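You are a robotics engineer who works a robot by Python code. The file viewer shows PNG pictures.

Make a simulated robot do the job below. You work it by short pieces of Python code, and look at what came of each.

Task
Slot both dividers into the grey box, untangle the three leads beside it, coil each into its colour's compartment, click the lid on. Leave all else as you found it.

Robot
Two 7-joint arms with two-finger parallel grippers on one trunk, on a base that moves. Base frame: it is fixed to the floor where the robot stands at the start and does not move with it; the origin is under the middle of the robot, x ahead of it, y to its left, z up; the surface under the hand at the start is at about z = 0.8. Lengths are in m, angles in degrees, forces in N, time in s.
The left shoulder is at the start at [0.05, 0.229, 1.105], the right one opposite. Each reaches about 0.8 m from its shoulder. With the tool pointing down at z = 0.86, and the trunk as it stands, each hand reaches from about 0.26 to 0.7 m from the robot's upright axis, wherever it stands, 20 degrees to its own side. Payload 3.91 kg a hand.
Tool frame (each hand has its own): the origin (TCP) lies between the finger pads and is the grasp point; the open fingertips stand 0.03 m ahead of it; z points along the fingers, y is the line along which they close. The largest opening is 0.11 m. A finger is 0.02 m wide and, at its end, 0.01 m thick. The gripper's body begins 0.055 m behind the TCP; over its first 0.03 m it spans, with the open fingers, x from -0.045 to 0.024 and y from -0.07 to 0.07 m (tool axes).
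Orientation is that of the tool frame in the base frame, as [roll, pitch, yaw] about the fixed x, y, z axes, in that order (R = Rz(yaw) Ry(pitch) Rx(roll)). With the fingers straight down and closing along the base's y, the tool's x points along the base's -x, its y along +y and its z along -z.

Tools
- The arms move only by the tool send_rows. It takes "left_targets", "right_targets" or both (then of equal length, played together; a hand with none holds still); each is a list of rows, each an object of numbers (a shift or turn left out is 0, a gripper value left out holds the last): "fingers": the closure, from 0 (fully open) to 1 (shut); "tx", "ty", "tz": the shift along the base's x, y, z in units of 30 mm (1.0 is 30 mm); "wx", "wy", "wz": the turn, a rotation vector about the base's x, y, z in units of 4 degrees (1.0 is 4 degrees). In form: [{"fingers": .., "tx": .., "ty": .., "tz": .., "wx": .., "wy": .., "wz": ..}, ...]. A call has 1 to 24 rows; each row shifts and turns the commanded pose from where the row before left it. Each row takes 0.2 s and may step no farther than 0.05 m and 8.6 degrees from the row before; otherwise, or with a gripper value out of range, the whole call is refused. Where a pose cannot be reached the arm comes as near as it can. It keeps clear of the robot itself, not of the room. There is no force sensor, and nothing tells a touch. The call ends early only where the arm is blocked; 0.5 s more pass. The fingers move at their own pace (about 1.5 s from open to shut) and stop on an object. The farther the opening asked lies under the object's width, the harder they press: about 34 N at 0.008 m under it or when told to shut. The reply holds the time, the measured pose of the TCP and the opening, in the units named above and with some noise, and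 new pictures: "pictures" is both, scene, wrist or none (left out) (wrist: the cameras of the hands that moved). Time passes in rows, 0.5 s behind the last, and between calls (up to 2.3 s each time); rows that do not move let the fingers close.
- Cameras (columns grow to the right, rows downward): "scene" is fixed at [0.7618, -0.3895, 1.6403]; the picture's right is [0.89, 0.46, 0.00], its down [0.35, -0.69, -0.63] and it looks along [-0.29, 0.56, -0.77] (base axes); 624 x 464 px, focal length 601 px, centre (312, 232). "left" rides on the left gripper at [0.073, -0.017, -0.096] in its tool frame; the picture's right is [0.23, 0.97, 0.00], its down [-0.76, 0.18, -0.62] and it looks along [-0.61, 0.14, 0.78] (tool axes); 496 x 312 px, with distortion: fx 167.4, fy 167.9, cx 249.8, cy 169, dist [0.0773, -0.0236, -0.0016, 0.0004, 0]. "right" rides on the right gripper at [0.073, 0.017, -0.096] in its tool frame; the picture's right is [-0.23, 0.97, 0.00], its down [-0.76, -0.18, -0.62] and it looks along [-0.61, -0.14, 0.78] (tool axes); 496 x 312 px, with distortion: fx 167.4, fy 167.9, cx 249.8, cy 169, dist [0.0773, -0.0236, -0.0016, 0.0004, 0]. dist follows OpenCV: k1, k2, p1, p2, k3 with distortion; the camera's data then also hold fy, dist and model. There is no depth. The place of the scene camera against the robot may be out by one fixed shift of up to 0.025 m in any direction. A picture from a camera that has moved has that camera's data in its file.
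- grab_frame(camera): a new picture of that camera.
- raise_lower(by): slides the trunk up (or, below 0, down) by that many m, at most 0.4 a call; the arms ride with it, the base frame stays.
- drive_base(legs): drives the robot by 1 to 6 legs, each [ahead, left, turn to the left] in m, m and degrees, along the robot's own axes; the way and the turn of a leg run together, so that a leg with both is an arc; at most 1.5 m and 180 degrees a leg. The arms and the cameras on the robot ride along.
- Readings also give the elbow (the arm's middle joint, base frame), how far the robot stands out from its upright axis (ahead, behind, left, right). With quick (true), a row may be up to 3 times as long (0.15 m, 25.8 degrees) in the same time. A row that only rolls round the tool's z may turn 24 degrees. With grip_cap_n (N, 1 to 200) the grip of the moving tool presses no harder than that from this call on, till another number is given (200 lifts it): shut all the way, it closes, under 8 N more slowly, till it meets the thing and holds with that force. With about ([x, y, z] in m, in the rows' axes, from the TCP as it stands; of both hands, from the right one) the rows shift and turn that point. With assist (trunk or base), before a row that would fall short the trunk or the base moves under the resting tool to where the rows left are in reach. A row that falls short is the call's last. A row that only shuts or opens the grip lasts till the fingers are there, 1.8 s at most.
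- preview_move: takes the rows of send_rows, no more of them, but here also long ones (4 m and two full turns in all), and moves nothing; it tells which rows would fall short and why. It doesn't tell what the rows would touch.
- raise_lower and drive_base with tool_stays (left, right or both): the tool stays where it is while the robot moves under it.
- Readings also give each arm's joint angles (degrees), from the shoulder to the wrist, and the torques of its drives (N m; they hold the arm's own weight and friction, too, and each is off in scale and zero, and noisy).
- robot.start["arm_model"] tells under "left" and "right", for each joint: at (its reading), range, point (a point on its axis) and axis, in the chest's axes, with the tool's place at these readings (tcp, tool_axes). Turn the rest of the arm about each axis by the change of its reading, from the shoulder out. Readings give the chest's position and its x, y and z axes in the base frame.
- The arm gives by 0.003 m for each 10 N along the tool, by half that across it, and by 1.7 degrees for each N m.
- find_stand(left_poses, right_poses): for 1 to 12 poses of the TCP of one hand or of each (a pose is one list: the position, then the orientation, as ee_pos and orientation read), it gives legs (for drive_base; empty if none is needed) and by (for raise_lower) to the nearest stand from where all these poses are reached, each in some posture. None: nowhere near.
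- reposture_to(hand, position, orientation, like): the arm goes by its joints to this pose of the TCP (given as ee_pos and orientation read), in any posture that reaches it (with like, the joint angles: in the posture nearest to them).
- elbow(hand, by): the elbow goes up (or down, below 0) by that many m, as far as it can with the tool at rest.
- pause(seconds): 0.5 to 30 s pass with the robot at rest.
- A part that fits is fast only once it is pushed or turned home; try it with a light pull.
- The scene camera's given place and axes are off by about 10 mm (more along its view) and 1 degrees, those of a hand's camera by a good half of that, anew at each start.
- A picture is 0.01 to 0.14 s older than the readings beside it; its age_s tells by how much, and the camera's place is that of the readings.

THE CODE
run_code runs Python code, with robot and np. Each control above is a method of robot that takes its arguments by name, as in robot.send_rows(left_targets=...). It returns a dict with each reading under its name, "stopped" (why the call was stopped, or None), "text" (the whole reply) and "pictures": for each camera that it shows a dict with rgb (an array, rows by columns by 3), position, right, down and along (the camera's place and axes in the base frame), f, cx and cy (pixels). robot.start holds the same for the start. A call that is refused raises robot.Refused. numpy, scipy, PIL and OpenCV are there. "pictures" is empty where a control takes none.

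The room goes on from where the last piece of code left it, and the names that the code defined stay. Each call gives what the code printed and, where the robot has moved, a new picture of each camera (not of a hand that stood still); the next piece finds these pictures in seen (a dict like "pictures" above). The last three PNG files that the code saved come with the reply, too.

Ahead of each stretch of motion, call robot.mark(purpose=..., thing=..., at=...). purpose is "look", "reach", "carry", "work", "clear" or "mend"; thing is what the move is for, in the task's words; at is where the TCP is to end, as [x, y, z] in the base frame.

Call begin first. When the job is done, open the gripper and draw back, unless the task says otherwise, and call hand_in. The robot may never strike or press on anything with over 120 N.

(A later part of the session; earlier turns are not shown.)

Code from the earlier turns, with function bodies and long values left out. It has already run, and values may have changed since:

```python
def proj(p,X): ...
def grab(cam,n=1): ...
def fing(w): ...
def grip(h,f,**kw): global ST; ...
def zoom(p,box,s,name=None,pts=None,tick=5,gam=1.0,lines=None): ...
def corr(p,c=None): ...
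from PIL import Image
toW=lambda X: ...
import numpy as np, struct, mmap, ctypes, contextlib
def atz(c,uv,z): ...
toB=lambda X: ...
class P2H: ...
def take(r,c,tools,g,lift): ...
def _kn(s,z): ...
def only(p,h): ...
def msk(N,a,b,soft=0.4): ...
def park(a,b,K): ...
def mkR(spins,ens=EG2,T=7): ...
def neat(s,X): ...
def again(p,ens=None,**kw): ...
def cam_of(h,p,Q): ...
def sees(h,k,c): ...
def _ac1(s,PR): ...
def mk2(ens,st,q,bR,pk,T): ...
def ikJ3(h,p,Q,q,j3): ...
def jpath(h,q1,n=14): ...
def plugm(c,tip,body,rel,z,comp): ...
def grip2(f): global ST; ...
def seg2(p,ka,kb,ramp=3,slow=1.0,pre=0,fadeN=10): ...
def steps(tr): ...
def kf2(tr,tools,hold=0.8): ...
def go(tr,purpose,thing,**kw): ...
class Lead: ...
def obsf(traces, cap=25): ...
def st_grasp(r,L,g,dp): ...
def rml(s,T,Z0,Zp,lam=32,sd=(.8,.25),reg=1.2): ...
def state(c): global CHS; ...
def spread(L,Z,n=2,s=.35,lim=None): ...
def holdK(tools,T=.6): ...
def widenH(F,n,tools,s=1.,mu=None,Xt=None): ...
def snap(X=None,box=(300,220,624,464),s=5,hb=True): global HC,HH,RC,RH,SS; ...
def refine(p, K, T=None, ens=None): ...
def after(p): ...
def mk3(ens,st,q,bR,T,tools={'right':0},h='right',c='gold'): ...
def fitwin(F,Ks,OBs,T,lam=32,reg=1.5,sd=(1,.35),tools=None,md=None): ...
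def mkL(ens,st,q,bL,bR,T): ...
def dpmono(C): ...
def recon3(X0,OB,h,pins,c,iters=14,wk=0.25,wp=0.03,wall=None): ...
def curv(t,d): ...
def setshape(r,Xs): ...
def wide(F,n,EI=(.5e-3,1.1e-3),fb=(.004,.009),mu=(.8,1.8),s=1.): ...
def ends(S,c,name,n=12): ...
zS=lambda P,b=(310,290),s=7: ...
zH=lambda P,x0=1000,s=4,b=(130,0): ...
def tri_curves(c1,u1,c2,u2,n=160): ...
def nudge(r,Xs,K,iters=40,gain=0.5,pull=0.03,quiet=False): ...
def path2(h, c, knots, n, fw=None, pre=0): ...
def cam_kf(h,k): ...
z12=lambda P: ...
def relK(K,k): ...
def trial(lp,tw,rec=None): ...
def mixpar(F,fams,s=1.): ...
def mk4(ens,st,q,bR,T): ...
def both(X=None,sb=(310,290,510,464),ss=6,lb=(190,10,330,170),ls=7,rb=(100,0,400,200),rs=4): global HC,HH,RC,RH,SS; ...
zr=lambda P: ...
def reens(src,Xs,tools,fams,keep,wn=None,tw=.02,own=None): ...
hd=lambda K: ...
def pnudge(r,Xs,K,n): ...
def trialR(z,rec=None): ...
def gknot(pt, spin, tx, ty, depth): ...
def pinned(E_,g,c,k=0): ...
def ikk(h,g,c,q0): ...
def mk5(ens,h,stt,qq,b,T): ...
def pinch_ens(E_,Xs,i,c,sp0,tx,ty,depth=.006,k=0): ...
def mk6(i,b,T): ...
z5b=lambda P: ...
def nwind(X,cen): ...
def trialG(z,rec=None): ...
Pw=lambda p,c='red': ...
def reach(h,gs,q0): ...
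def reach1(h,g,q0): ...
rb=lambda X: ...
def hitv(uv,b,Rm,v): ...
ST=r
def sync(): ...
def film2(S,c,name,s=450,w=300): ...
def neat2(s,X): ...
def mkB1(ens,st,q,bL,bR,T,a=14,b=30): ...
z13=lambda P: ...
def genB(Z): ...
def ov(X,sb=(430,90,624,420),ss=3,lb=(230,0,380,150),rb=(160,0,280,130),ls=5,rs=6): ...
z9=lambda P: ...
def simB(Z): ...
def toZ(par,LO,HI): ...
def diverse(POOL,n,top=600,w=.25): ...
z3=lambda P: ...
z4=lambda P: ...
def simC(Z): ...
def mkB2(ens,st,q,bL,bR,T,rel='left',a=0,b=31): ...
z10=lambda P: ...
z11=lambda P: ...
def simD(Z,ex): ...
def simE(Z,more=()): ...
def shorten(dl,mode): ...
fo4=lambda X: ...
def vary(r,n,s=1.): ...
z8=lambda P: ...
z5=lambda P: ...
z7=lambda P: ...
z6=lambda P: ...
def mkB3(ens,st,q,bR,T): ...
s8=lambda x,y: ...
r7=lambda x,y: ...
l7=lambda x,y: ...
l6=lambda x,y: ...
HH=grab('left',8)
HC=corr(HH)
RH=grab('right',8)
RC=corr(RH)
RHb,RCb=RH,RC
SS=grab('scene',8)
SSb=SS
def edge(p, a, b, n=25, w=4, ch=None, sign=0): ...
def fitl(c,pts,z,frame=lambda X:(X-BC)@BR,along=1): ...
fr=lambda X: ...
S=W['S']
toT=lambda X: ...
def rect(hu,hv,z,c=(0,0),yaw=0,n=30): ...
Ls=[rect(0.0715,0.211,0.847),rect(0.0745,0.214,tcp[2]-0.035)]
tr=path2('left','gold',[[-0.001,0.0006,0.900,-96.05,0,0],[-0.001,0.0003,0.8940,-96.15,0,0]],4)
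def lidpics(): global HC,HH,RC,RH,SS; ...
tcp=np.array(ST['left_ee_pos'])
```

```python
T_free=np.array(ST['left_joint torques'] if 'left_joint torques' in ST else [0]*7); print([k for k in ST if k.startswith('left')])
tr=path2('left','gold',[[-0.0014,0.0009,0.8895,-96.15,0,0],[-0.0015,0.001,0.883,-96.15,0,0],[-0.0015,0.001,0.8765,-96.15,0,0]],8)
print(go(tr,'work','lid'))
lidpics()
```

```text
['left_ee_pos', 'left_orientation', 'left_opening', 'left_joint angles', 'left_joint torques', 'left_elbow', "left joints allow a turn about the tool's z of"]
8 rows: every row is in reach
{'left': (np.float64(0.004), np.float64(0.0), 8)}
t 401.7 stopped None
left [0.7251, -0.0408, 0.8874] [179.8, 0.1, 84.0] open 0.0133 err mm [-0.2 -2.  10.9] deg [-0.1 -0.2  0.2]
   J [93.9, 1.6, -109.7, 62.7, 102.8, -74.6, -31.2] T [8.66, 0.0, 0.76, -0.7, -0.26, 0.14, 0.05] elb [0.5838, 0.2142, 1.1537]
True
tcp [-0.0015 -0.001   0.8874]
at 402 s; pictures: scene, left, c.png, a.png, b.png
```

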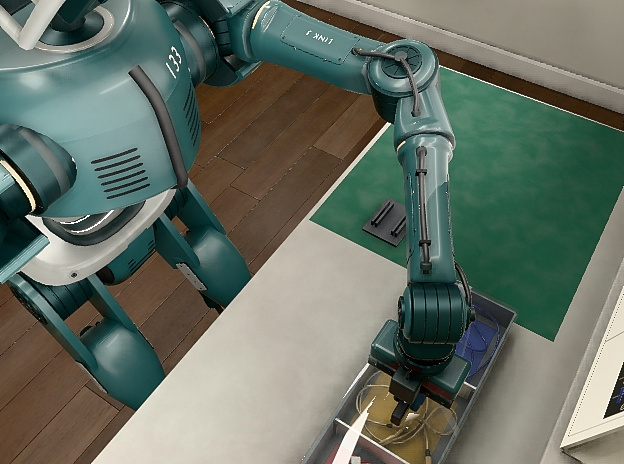

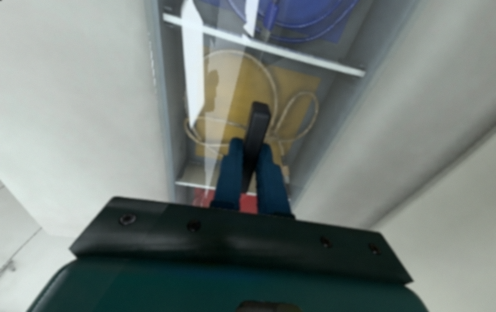

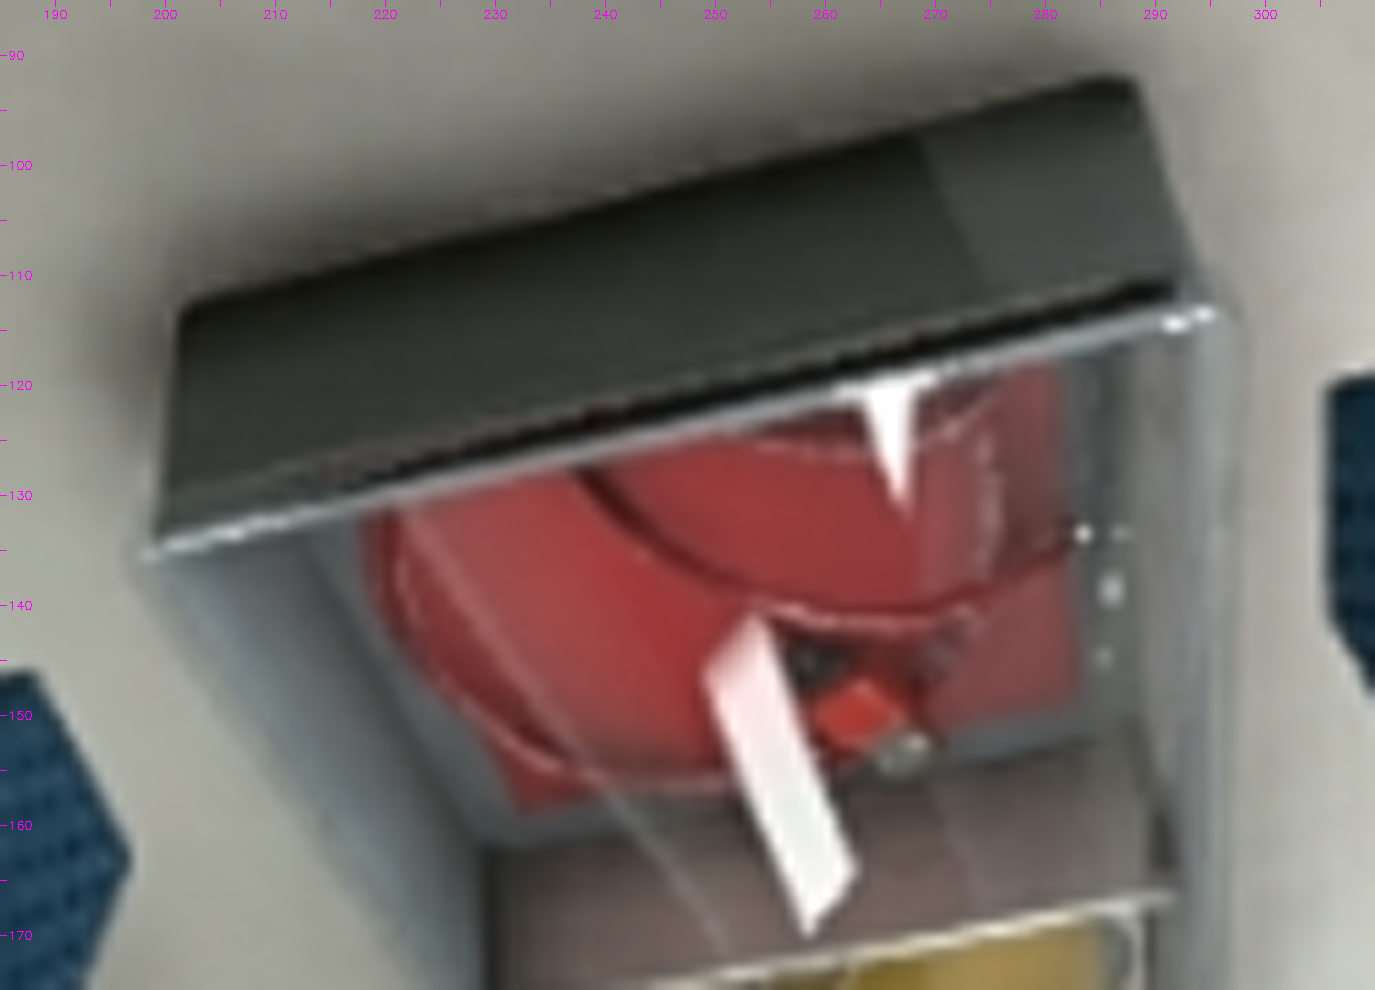

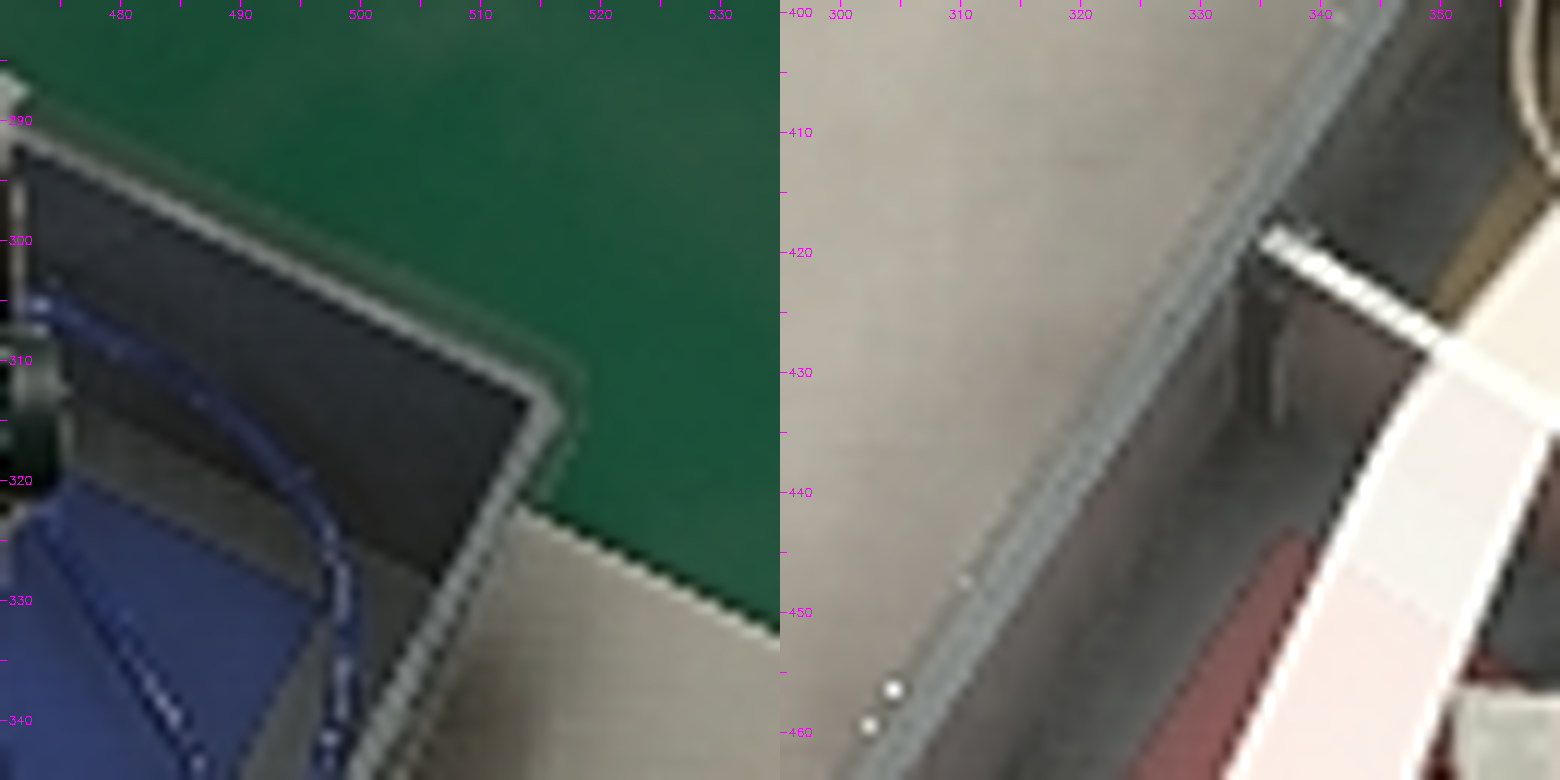

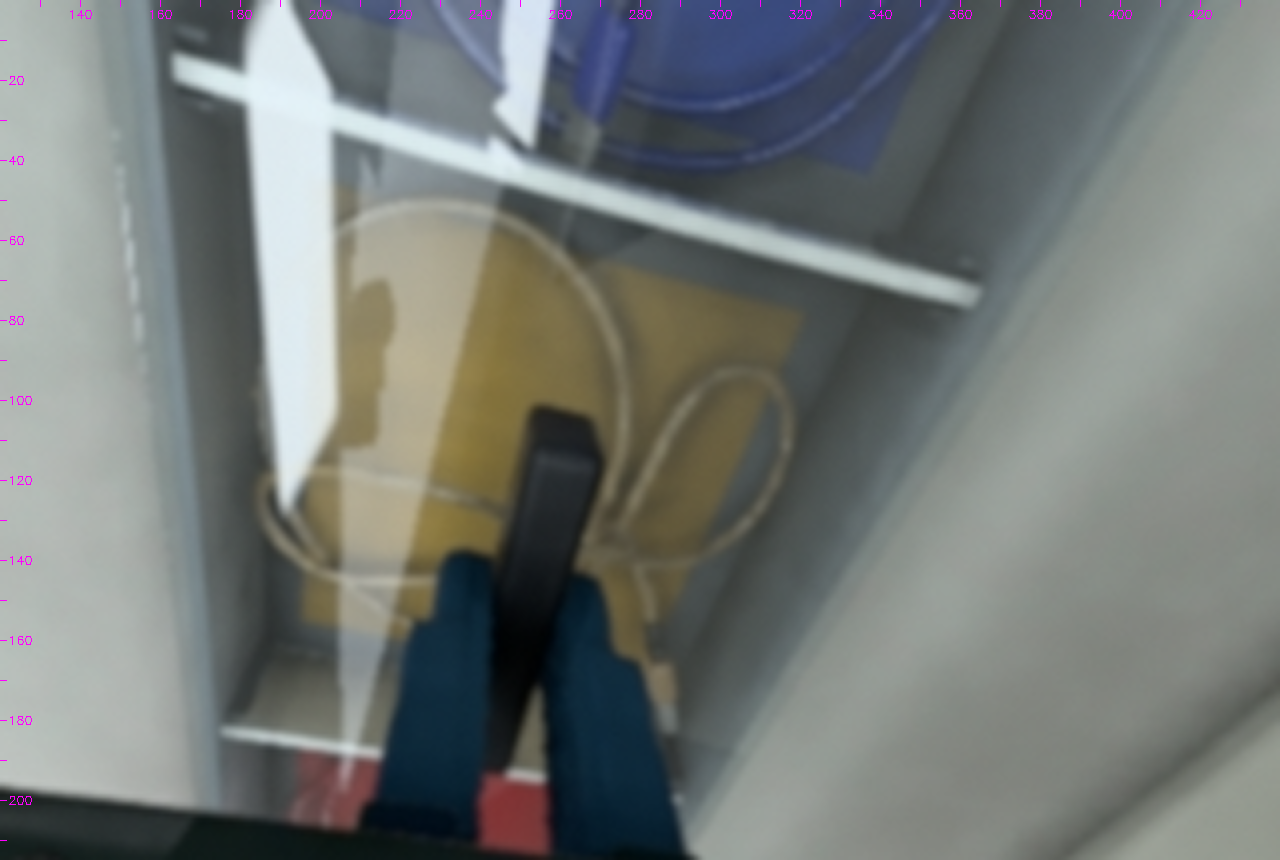

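```python
RH2,SS2,HH2=RH,SS,HH
tr=path2('left','gold',[[-0.0008,0.0012,0.873,-96.15,0,0],[-0.0002,0.0013,0.8695,-96.15,0,0]],4)
print(go(tr,'work','lid'))
lidpics()
```

```text
4 rows: every row is in reach
{'left': (np.float64(0.003), np.float64(0.0), 4)}
t 402.7 stopped None
left [0.7262, -0.0403, 0.8864] [179.8, 0.2, 84.0] open 0.0133 err mm [-0.4 -1.6 16.9] deg [-0.2 -0.2  0.2]
   J [93.5, 1.4, -109.5, 62.2, 102.7, -74.6, -31.6] T [2.52, 0.9, -2.17, -1.51, -1.07, 0.77, -0.07] elb [0.5841, 0.2122, 1.1507]
True
tcp [-0.0005 -0.0004  0.8864]
at 403 s; pictures: scene, c.png, a.png, b.png
```

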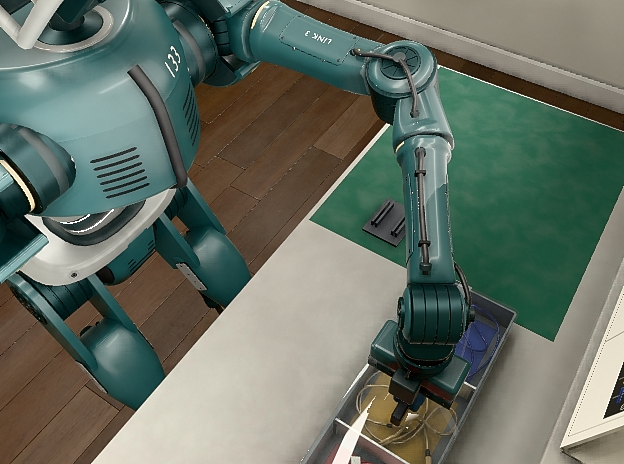

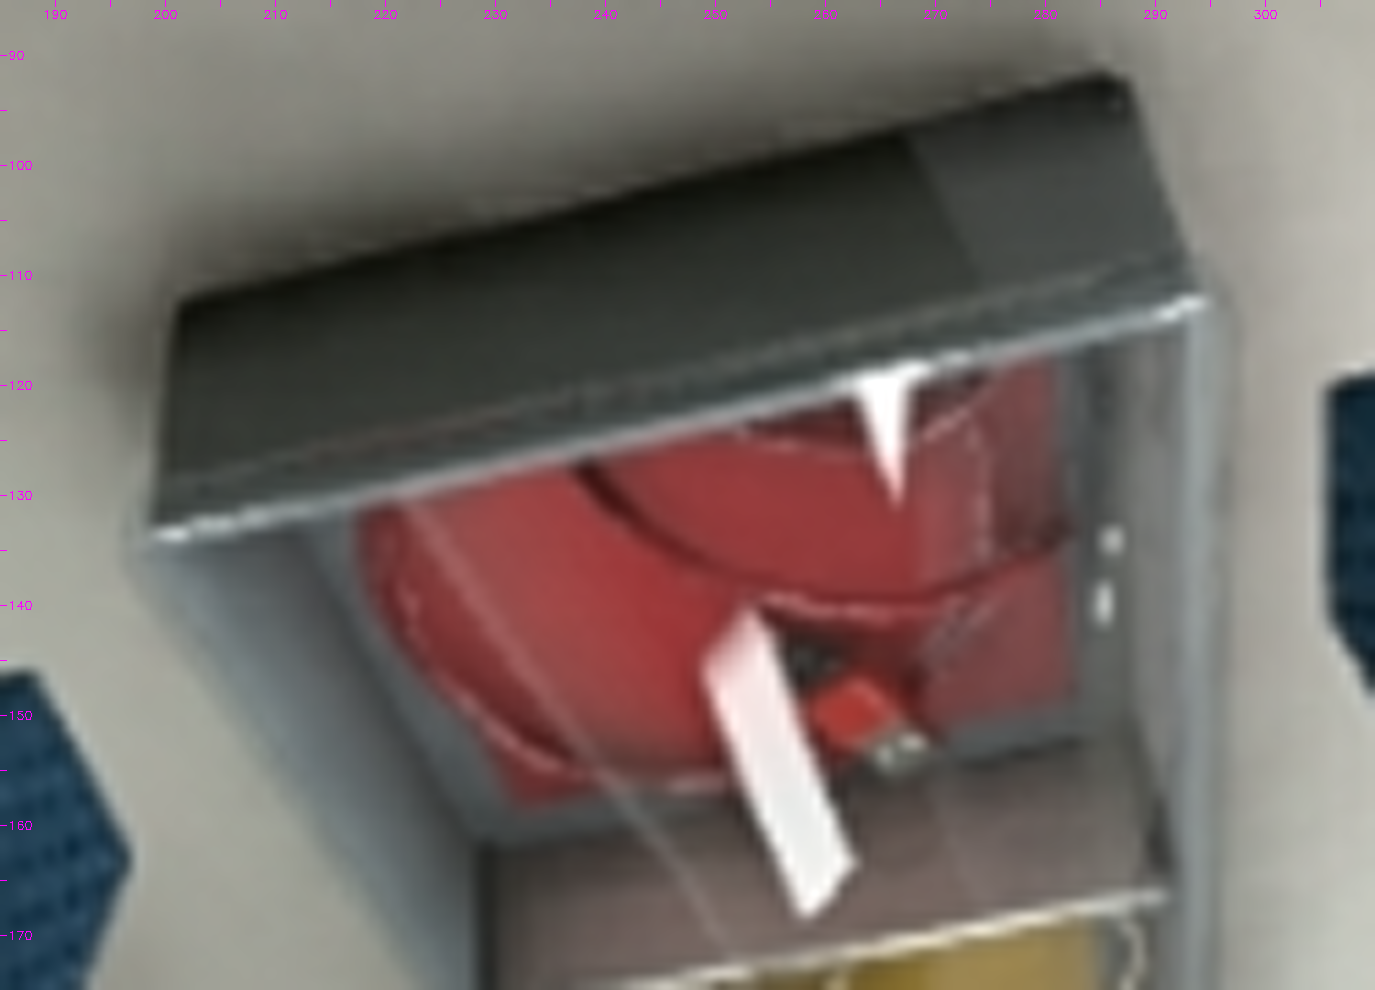

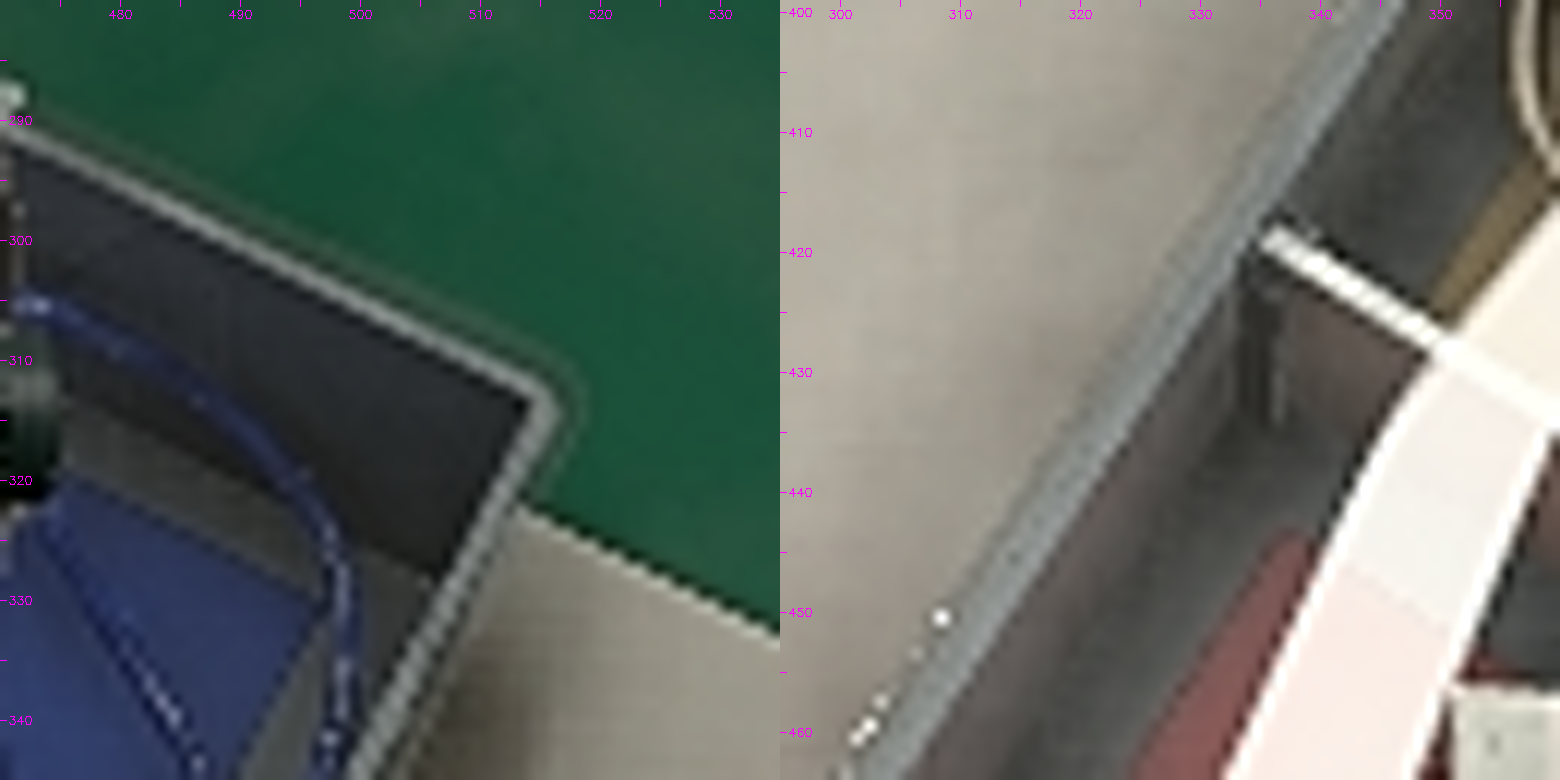

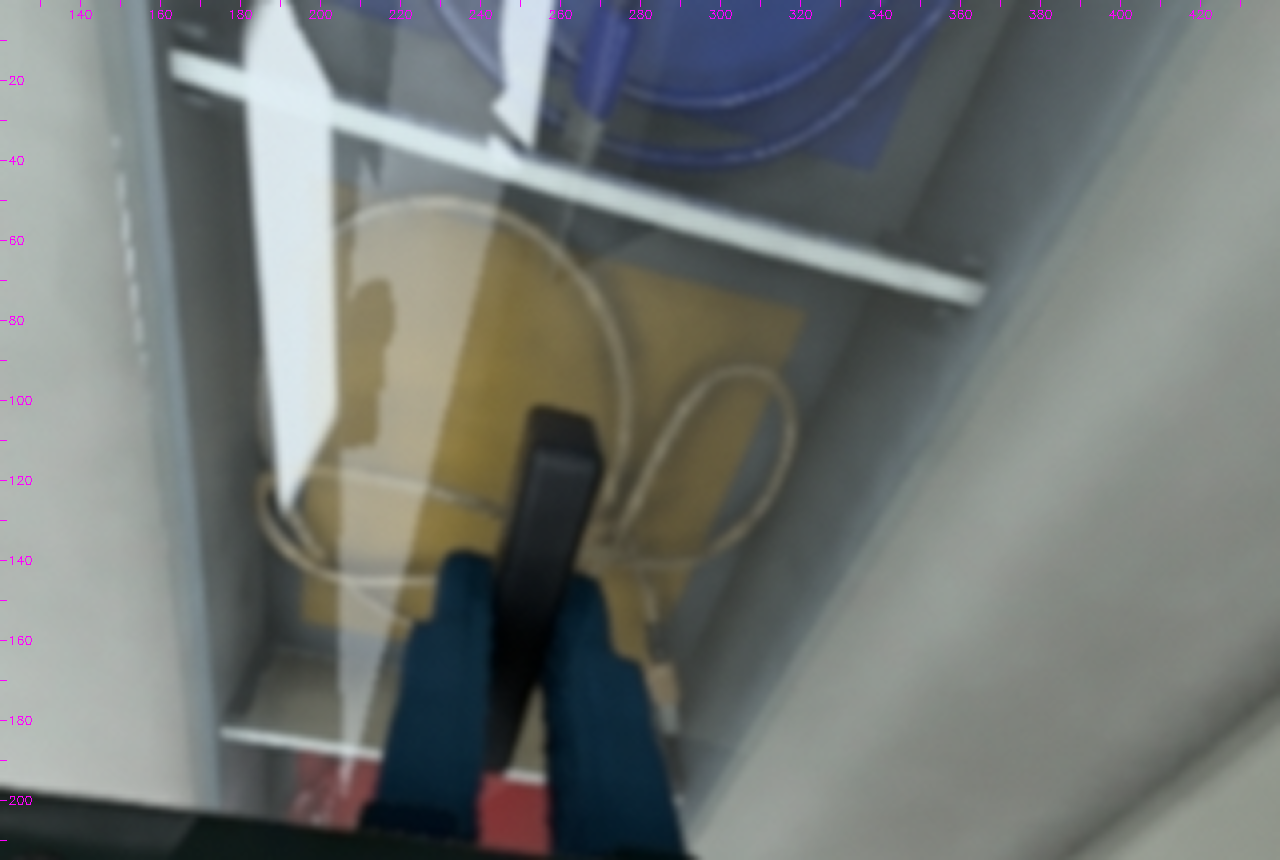

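```python
RH3,SS3,HH3,RC3,HC3=RH,SS,HH,RC,HC
tr=path2('left','gold',[[-0.001,0.0012,0.881,-96.15,0,0],[-0.0017,0.0011,0.8895,-96.15,0,0]],6)
print(go(tr,'work','lid'))
lidpics()
```

```text
6 rows: every row is in reach
{'left': (np.float64(0.005), np.float64(0.0), 6)}
t 404.2 stopped None
left [0.7262, -0.0389, 0.8898] [-179.7, 0.2, 83.8] open 0.0133 err mm [ 1.1 -0.2  0.3] deg [-0.2  0.3 -0.1]
   J [94.2, 1.9, -110.2, 63.3, 103.4, -74.2, -31.2] T [19.88, 0.15, 7.09, -1.95, -0.06, -0.05, 0.03] elb [0.587, 0.2162, 1.1604]
True
tcp [-0.0006  0.001   0.8898]
at 404 s; pictures: scene, c.png, a.png, b.png
```

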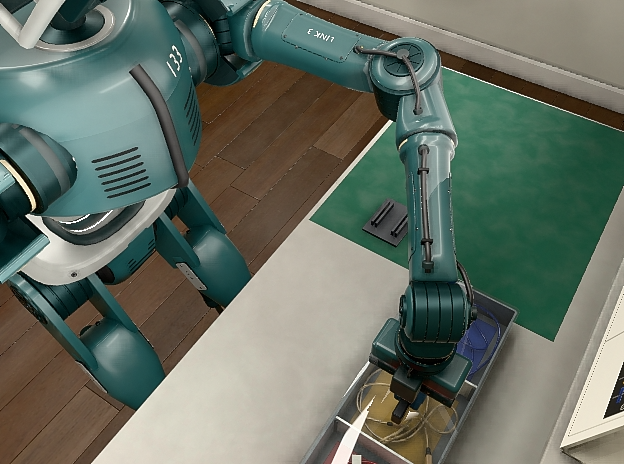

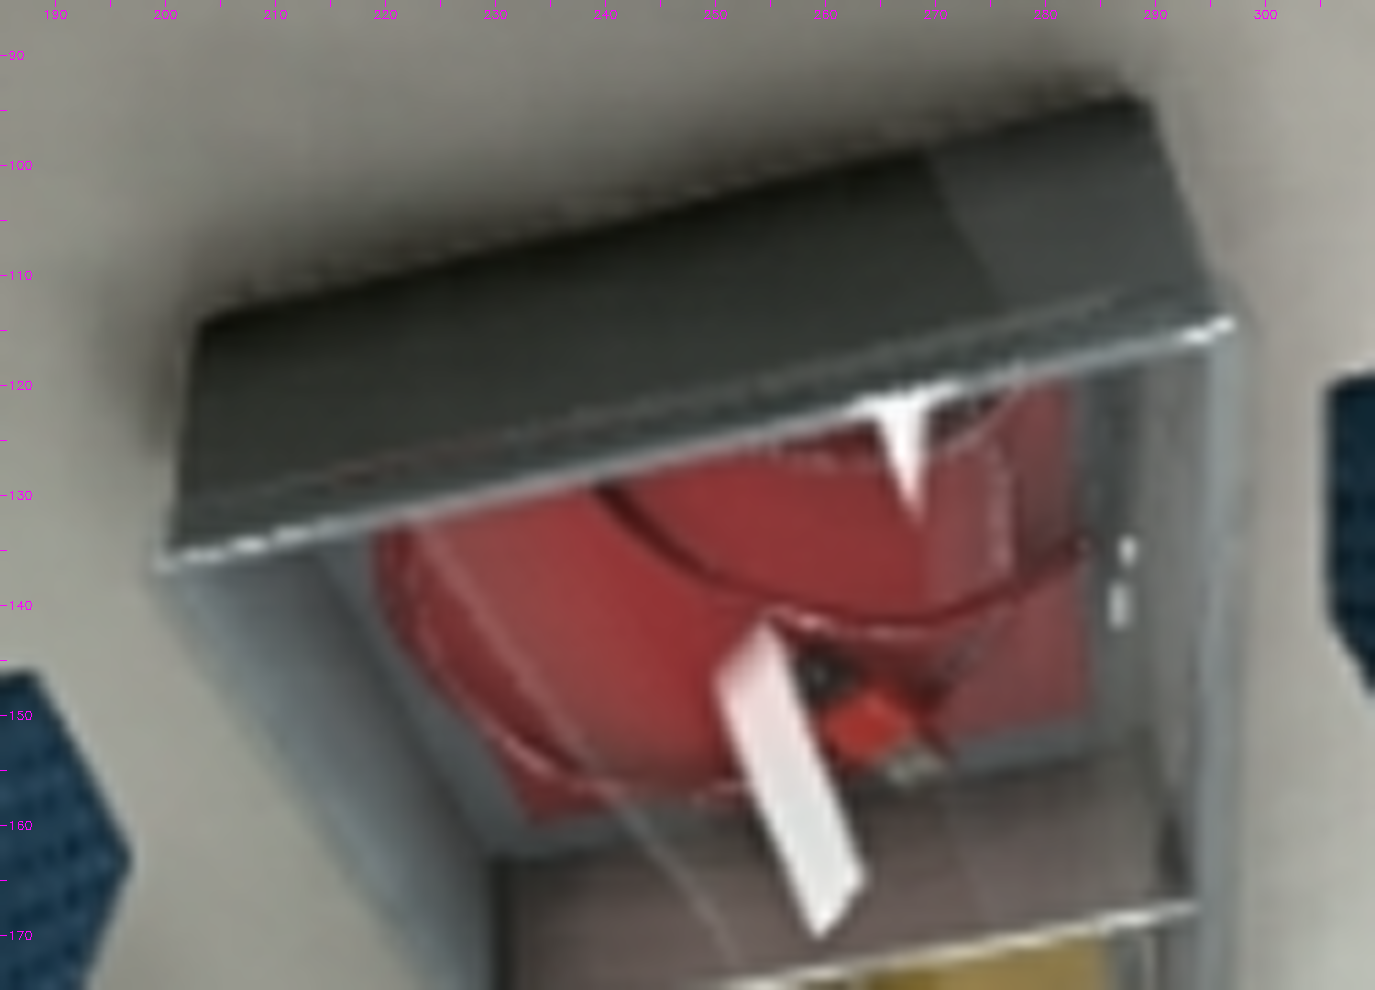

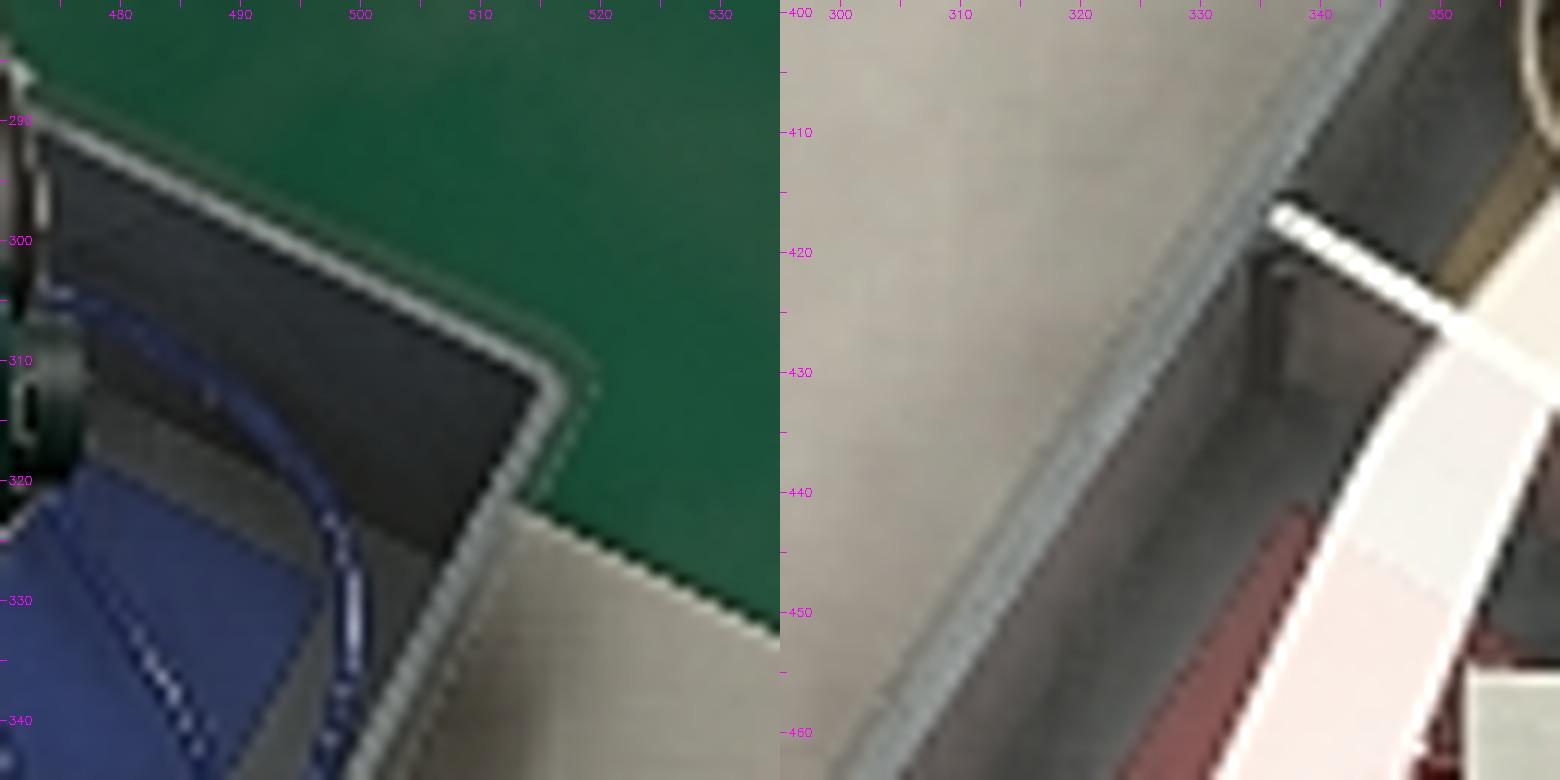

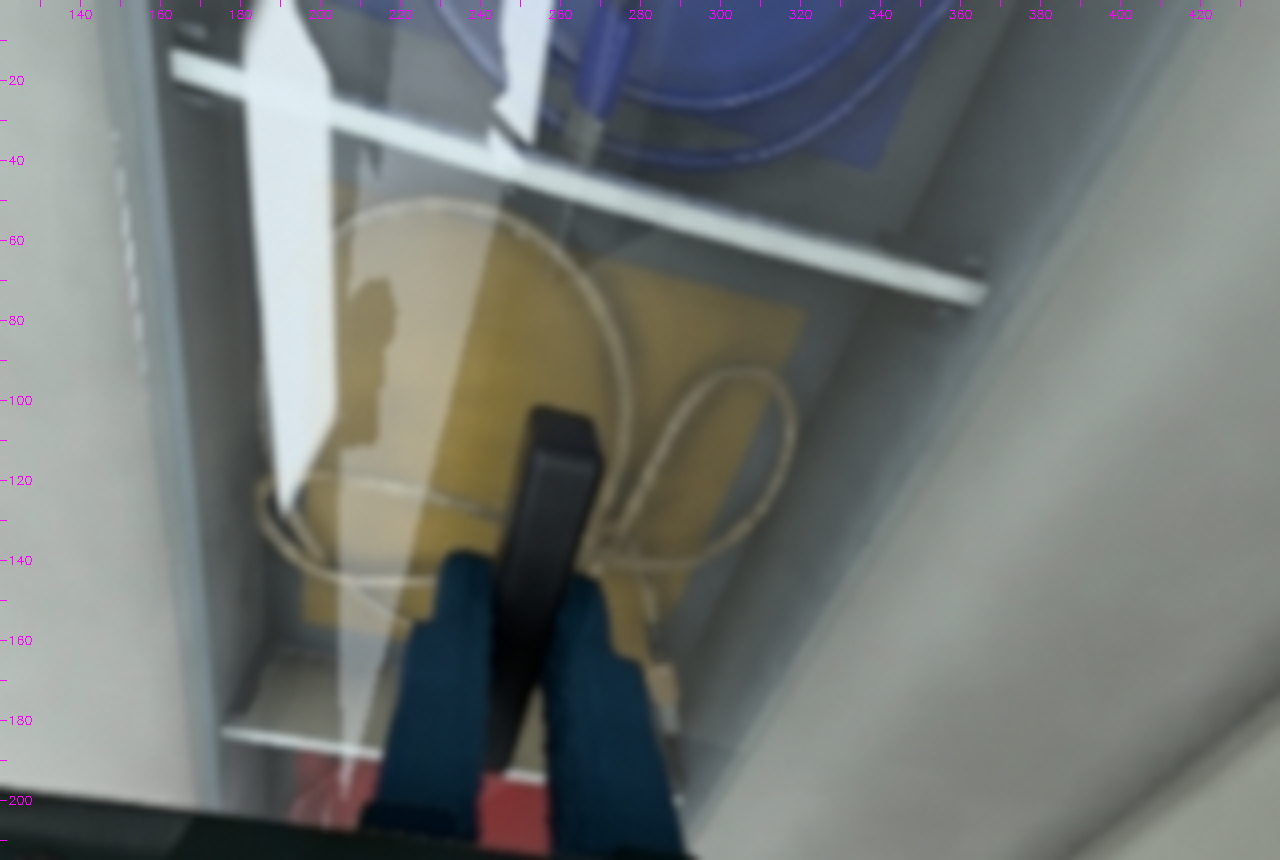

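```python
tr=path2('left','gold',[[-0.0016,0.0008,0.887,-96.1,0,0],[-0.0016,0.0006,0.8843,-96.05,0,0]],3)
ok=go(tr,'work','lid')
if ok:
    robot.mark(purpose='clear',thing='lid',at=[0.726,-0.04,0.886])
    grip('left',fing(0.05))
    tr={**path2('left','gold',[[-0.004,0.003,0.935,-96,0,0],[-0.05,0.06,0.99,-85,0,0],[-0.15,0.22,1.02,-55,0,0]],14,fw=[0.06,0.08,0.10]),
        **path2('right','gold',[[-0.02,-0.283,0.975,84,0,18],[-0.07,-0.295,0.995,78,0,15],[-0.14,-0.31,1.02,65,0,12]],14)}
    print(go(tr,'clear','lid'))
both(None,sb=(290,250,540,464),ss=5,rb=(0,0,496,312),rs=3)
Image.fromarray(zoom(HH,(0,0,496,312),3,tick=10)).save('b.png')
```

```text
3 rows: every row is in reach
{'left': (np.float64(0.002), np.float64(0.0), 3)}
t 405.0 stopped None
left [0.7271, -0.0401, 0.8885] [-179.9, 0.1, 84.0] open 0.0133 err mm [ 1.9 -0.9  4.2] deg [-0.1  0.1  0. ]
   J [93.9, 1.8, -110.2, 63.0, 103.1, -74.0, -31.4] T [15.7, -0.79, 5.91, -1.46, 0.24, -0.09, -0.02] elb [0.5884, 0.213, 1.1551]
t 405.8 stopped None
left [0.7264, -0.0411, 0.8862] [-179.9, 0.1, 83.9] open 0.0498 err mm [ 1.2 -1.9  1.9] deg [-0.1  0.1 -0.1]
   J [93.8, 1.7, -110.3, 63.1, 103.0, -73.8, -31.2] T [16.02, 0.24, 5.27, -1.64, -0.03, -0.04, 0.02] elb [0.5841, 0.215, 1.1516]
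14 rows: every row is in reach
{'left': (np.float64(0.053), np.float64(8.3), 14), 'right': (np.float64(0.021), np.float64(3.7), 14)}
t 409.0 stopped None
left [0.6007, 0.1919, 1.021] [-180.0, 0.3, 124.9] open 0.0993 err mm [ 0.2 -2.6  1. ] deg [-0.2 -0.2 -0.1]
   J [122.5, 51.4, -113.5, 120.8, 108.4, -82.3, 15.0] T [10.38, -2.84, 5.7, -2.27, -0.03, -0.1, -0.01] elb [0.4797, 0.4673, 1.2414]
right [0.555, -0.3339, 1.0201] [175.8, 11.5, -115.4] open 0.1 err mm [-0.1 -0.2  0.1] deg [0.2 0.1 0. ]
   J [103.3, 77.0, -92.1, 112.6, 106.8, -91.6, -34.1] T [6.87, -2.64, 8.1, -2.76, -0.1, 0.38, 0.01] elb [0.2857, -0.5072, 1.1574]
True
at 409 s; pictures: scene, right, left, a.png, c.png, b.png
```

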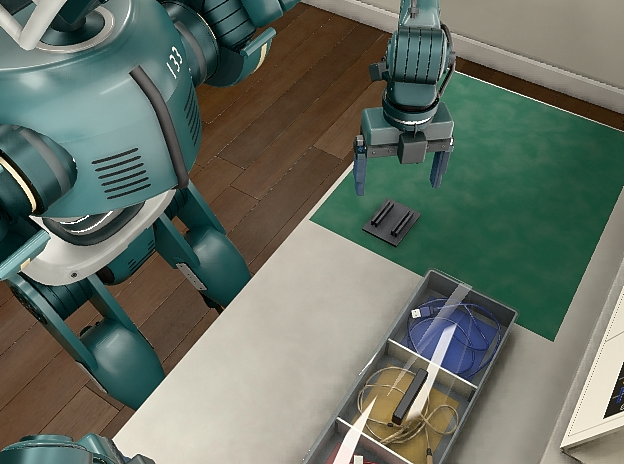

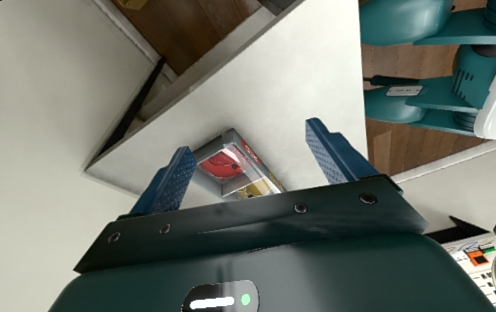

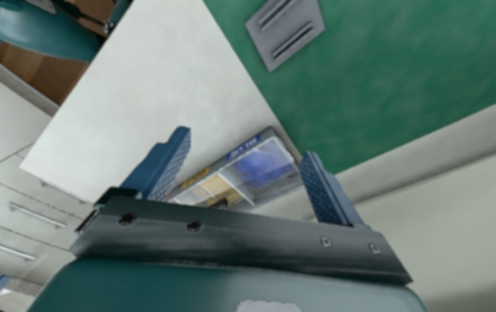

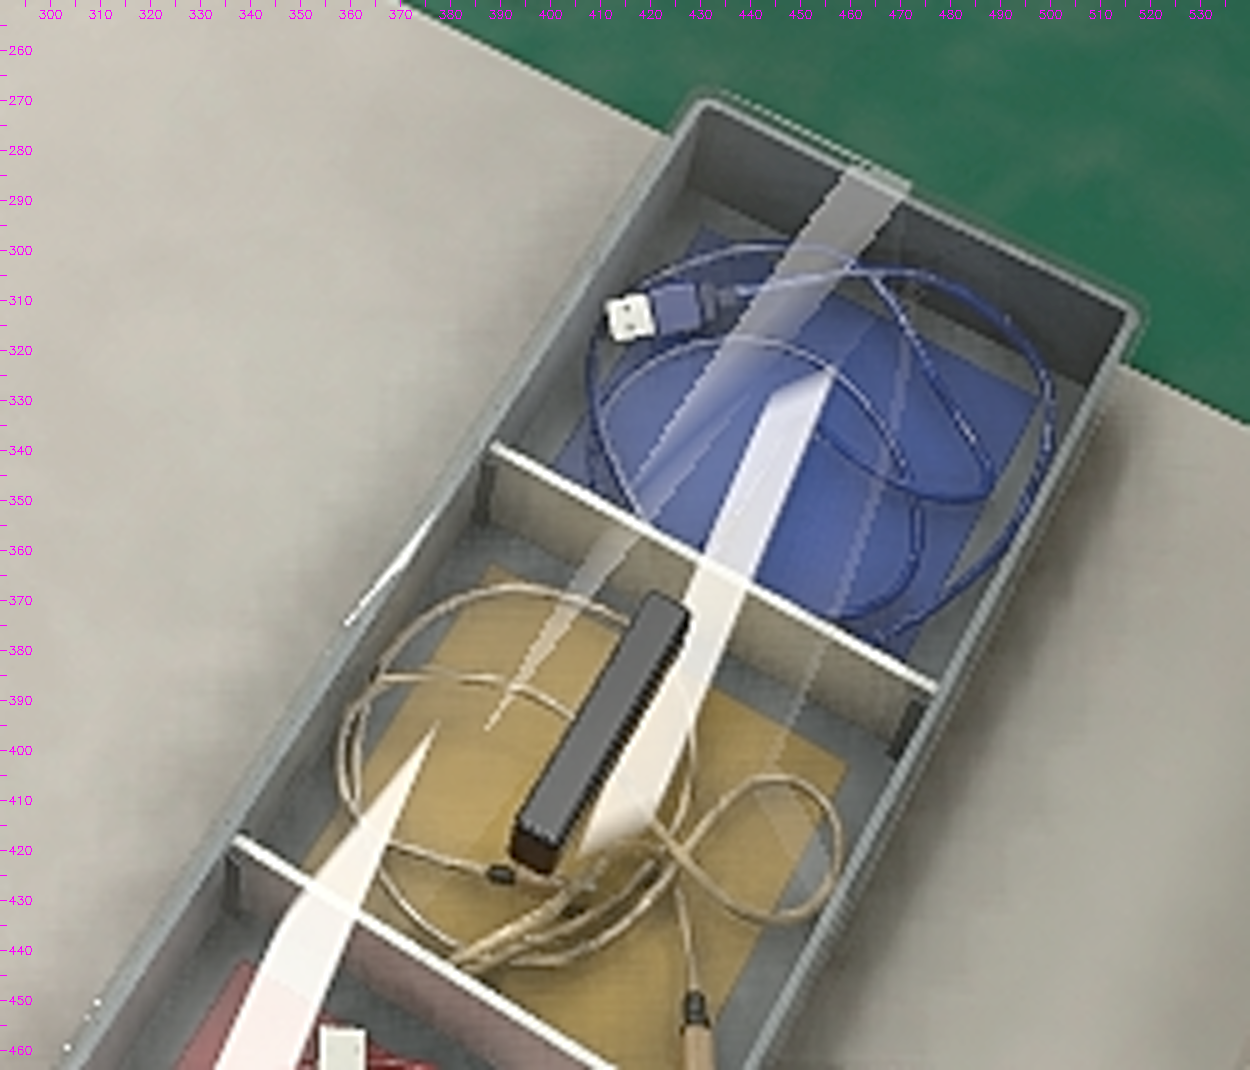

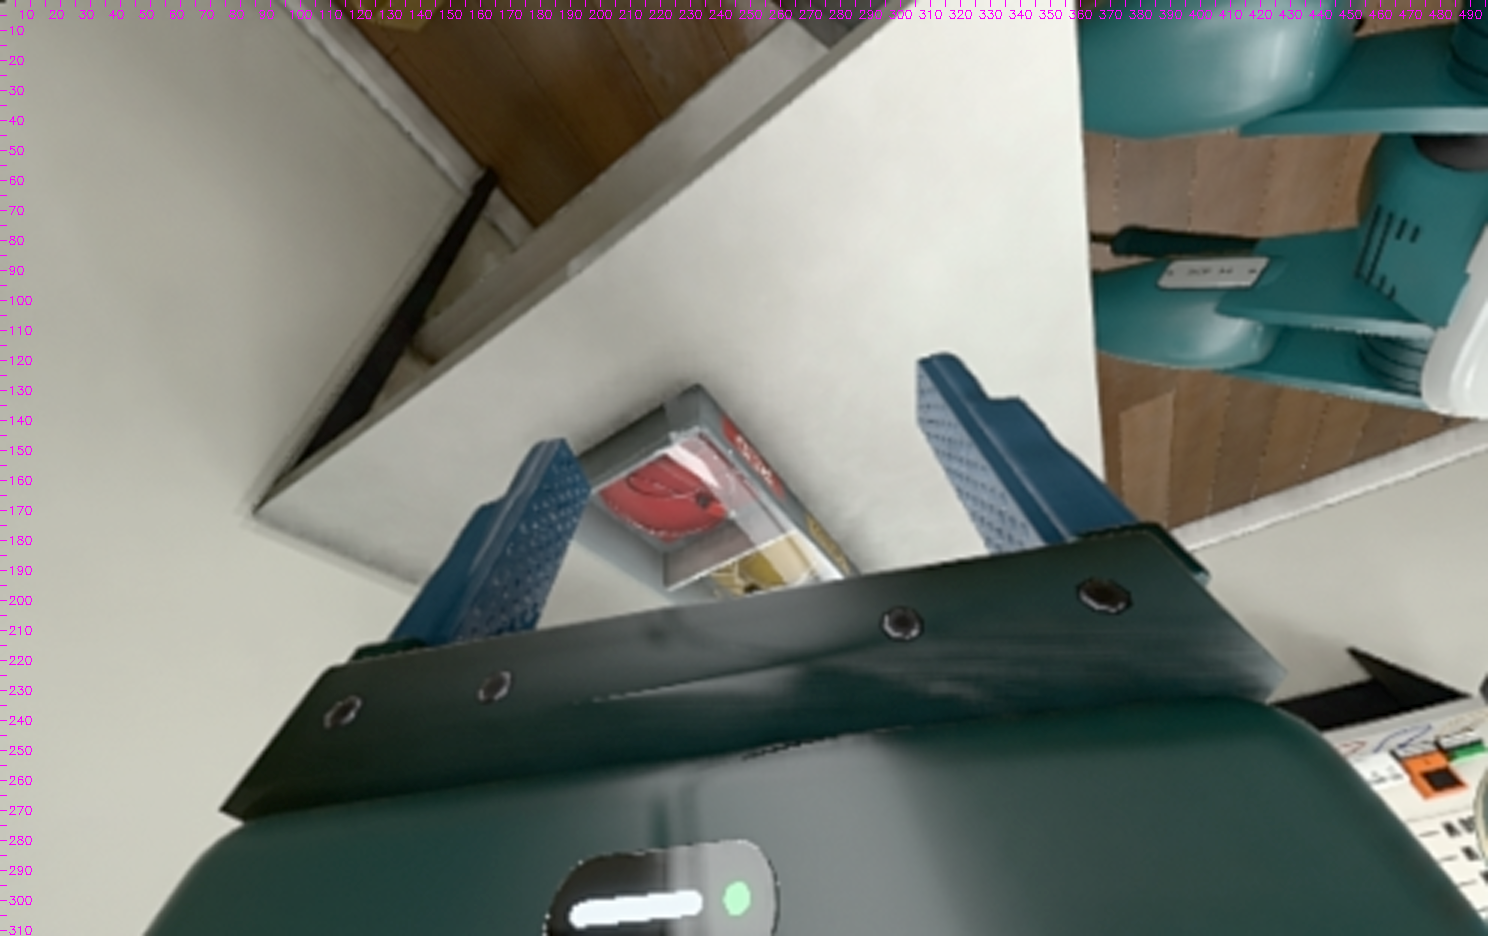

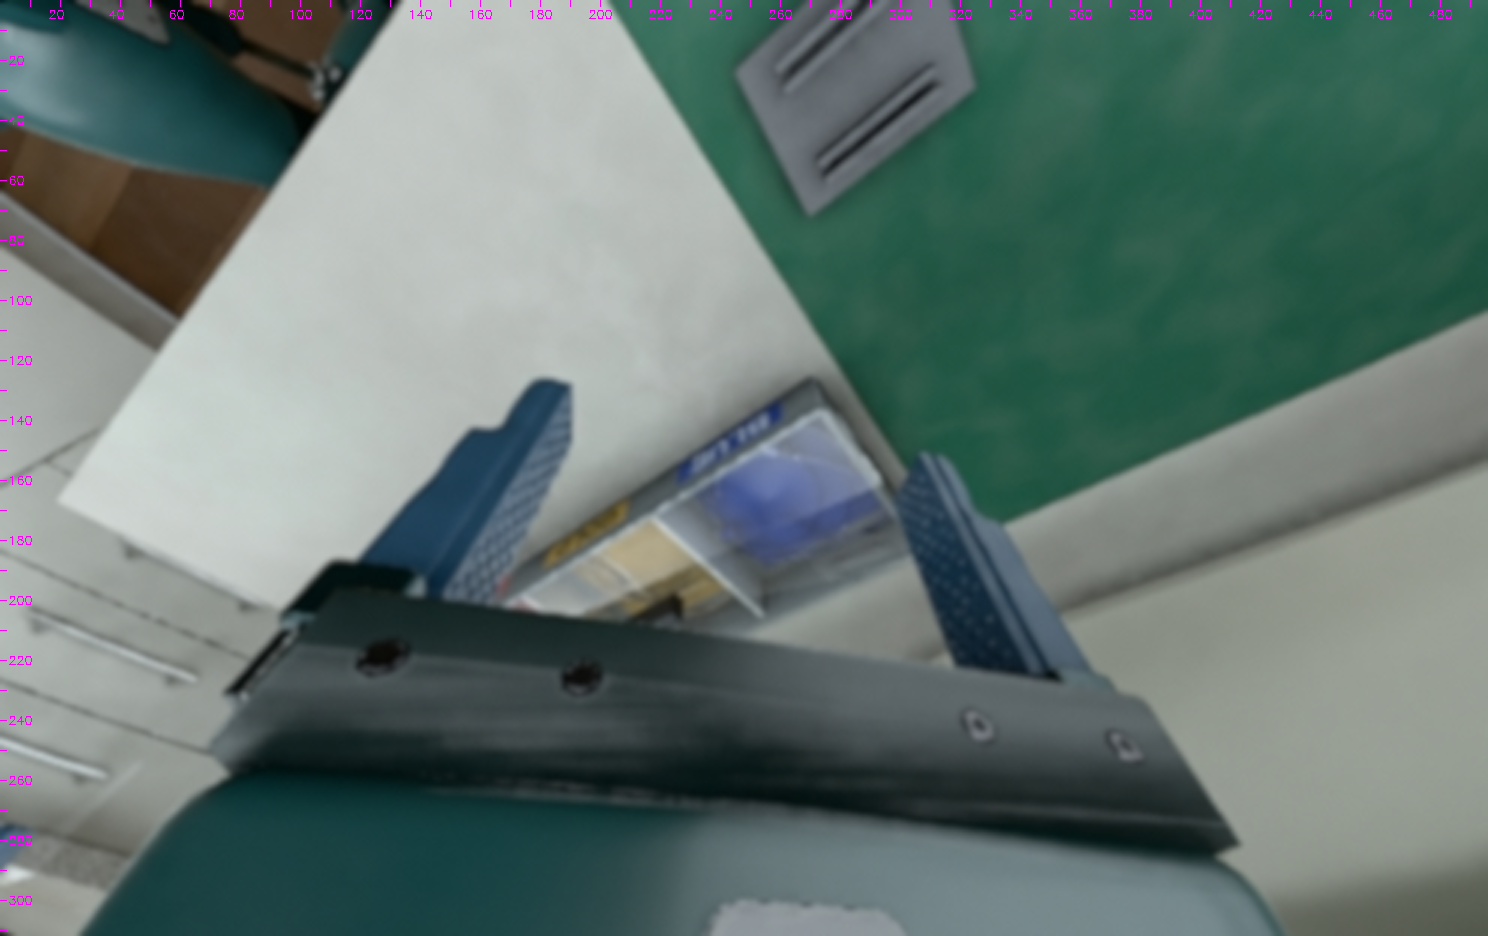

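```python
SS=grab('scene',6)
Image.fromarray(np.hstack([zoom(SS3,(485,290,530,335),14),zoom(SS,(485,290,530,335),14),zoom(SS,(410,255,455,300),14)])).save('a.png')
s0=robot.start['pictures']['scene']
Image.fromarray(np.hstack([zoom(s0,(290,150,624,464),3,tick=10),zoom(SS,(290,150,624,464),3,tick=10)])).save('b.png')
```

```text
at 409 s; pictures: a.png
```

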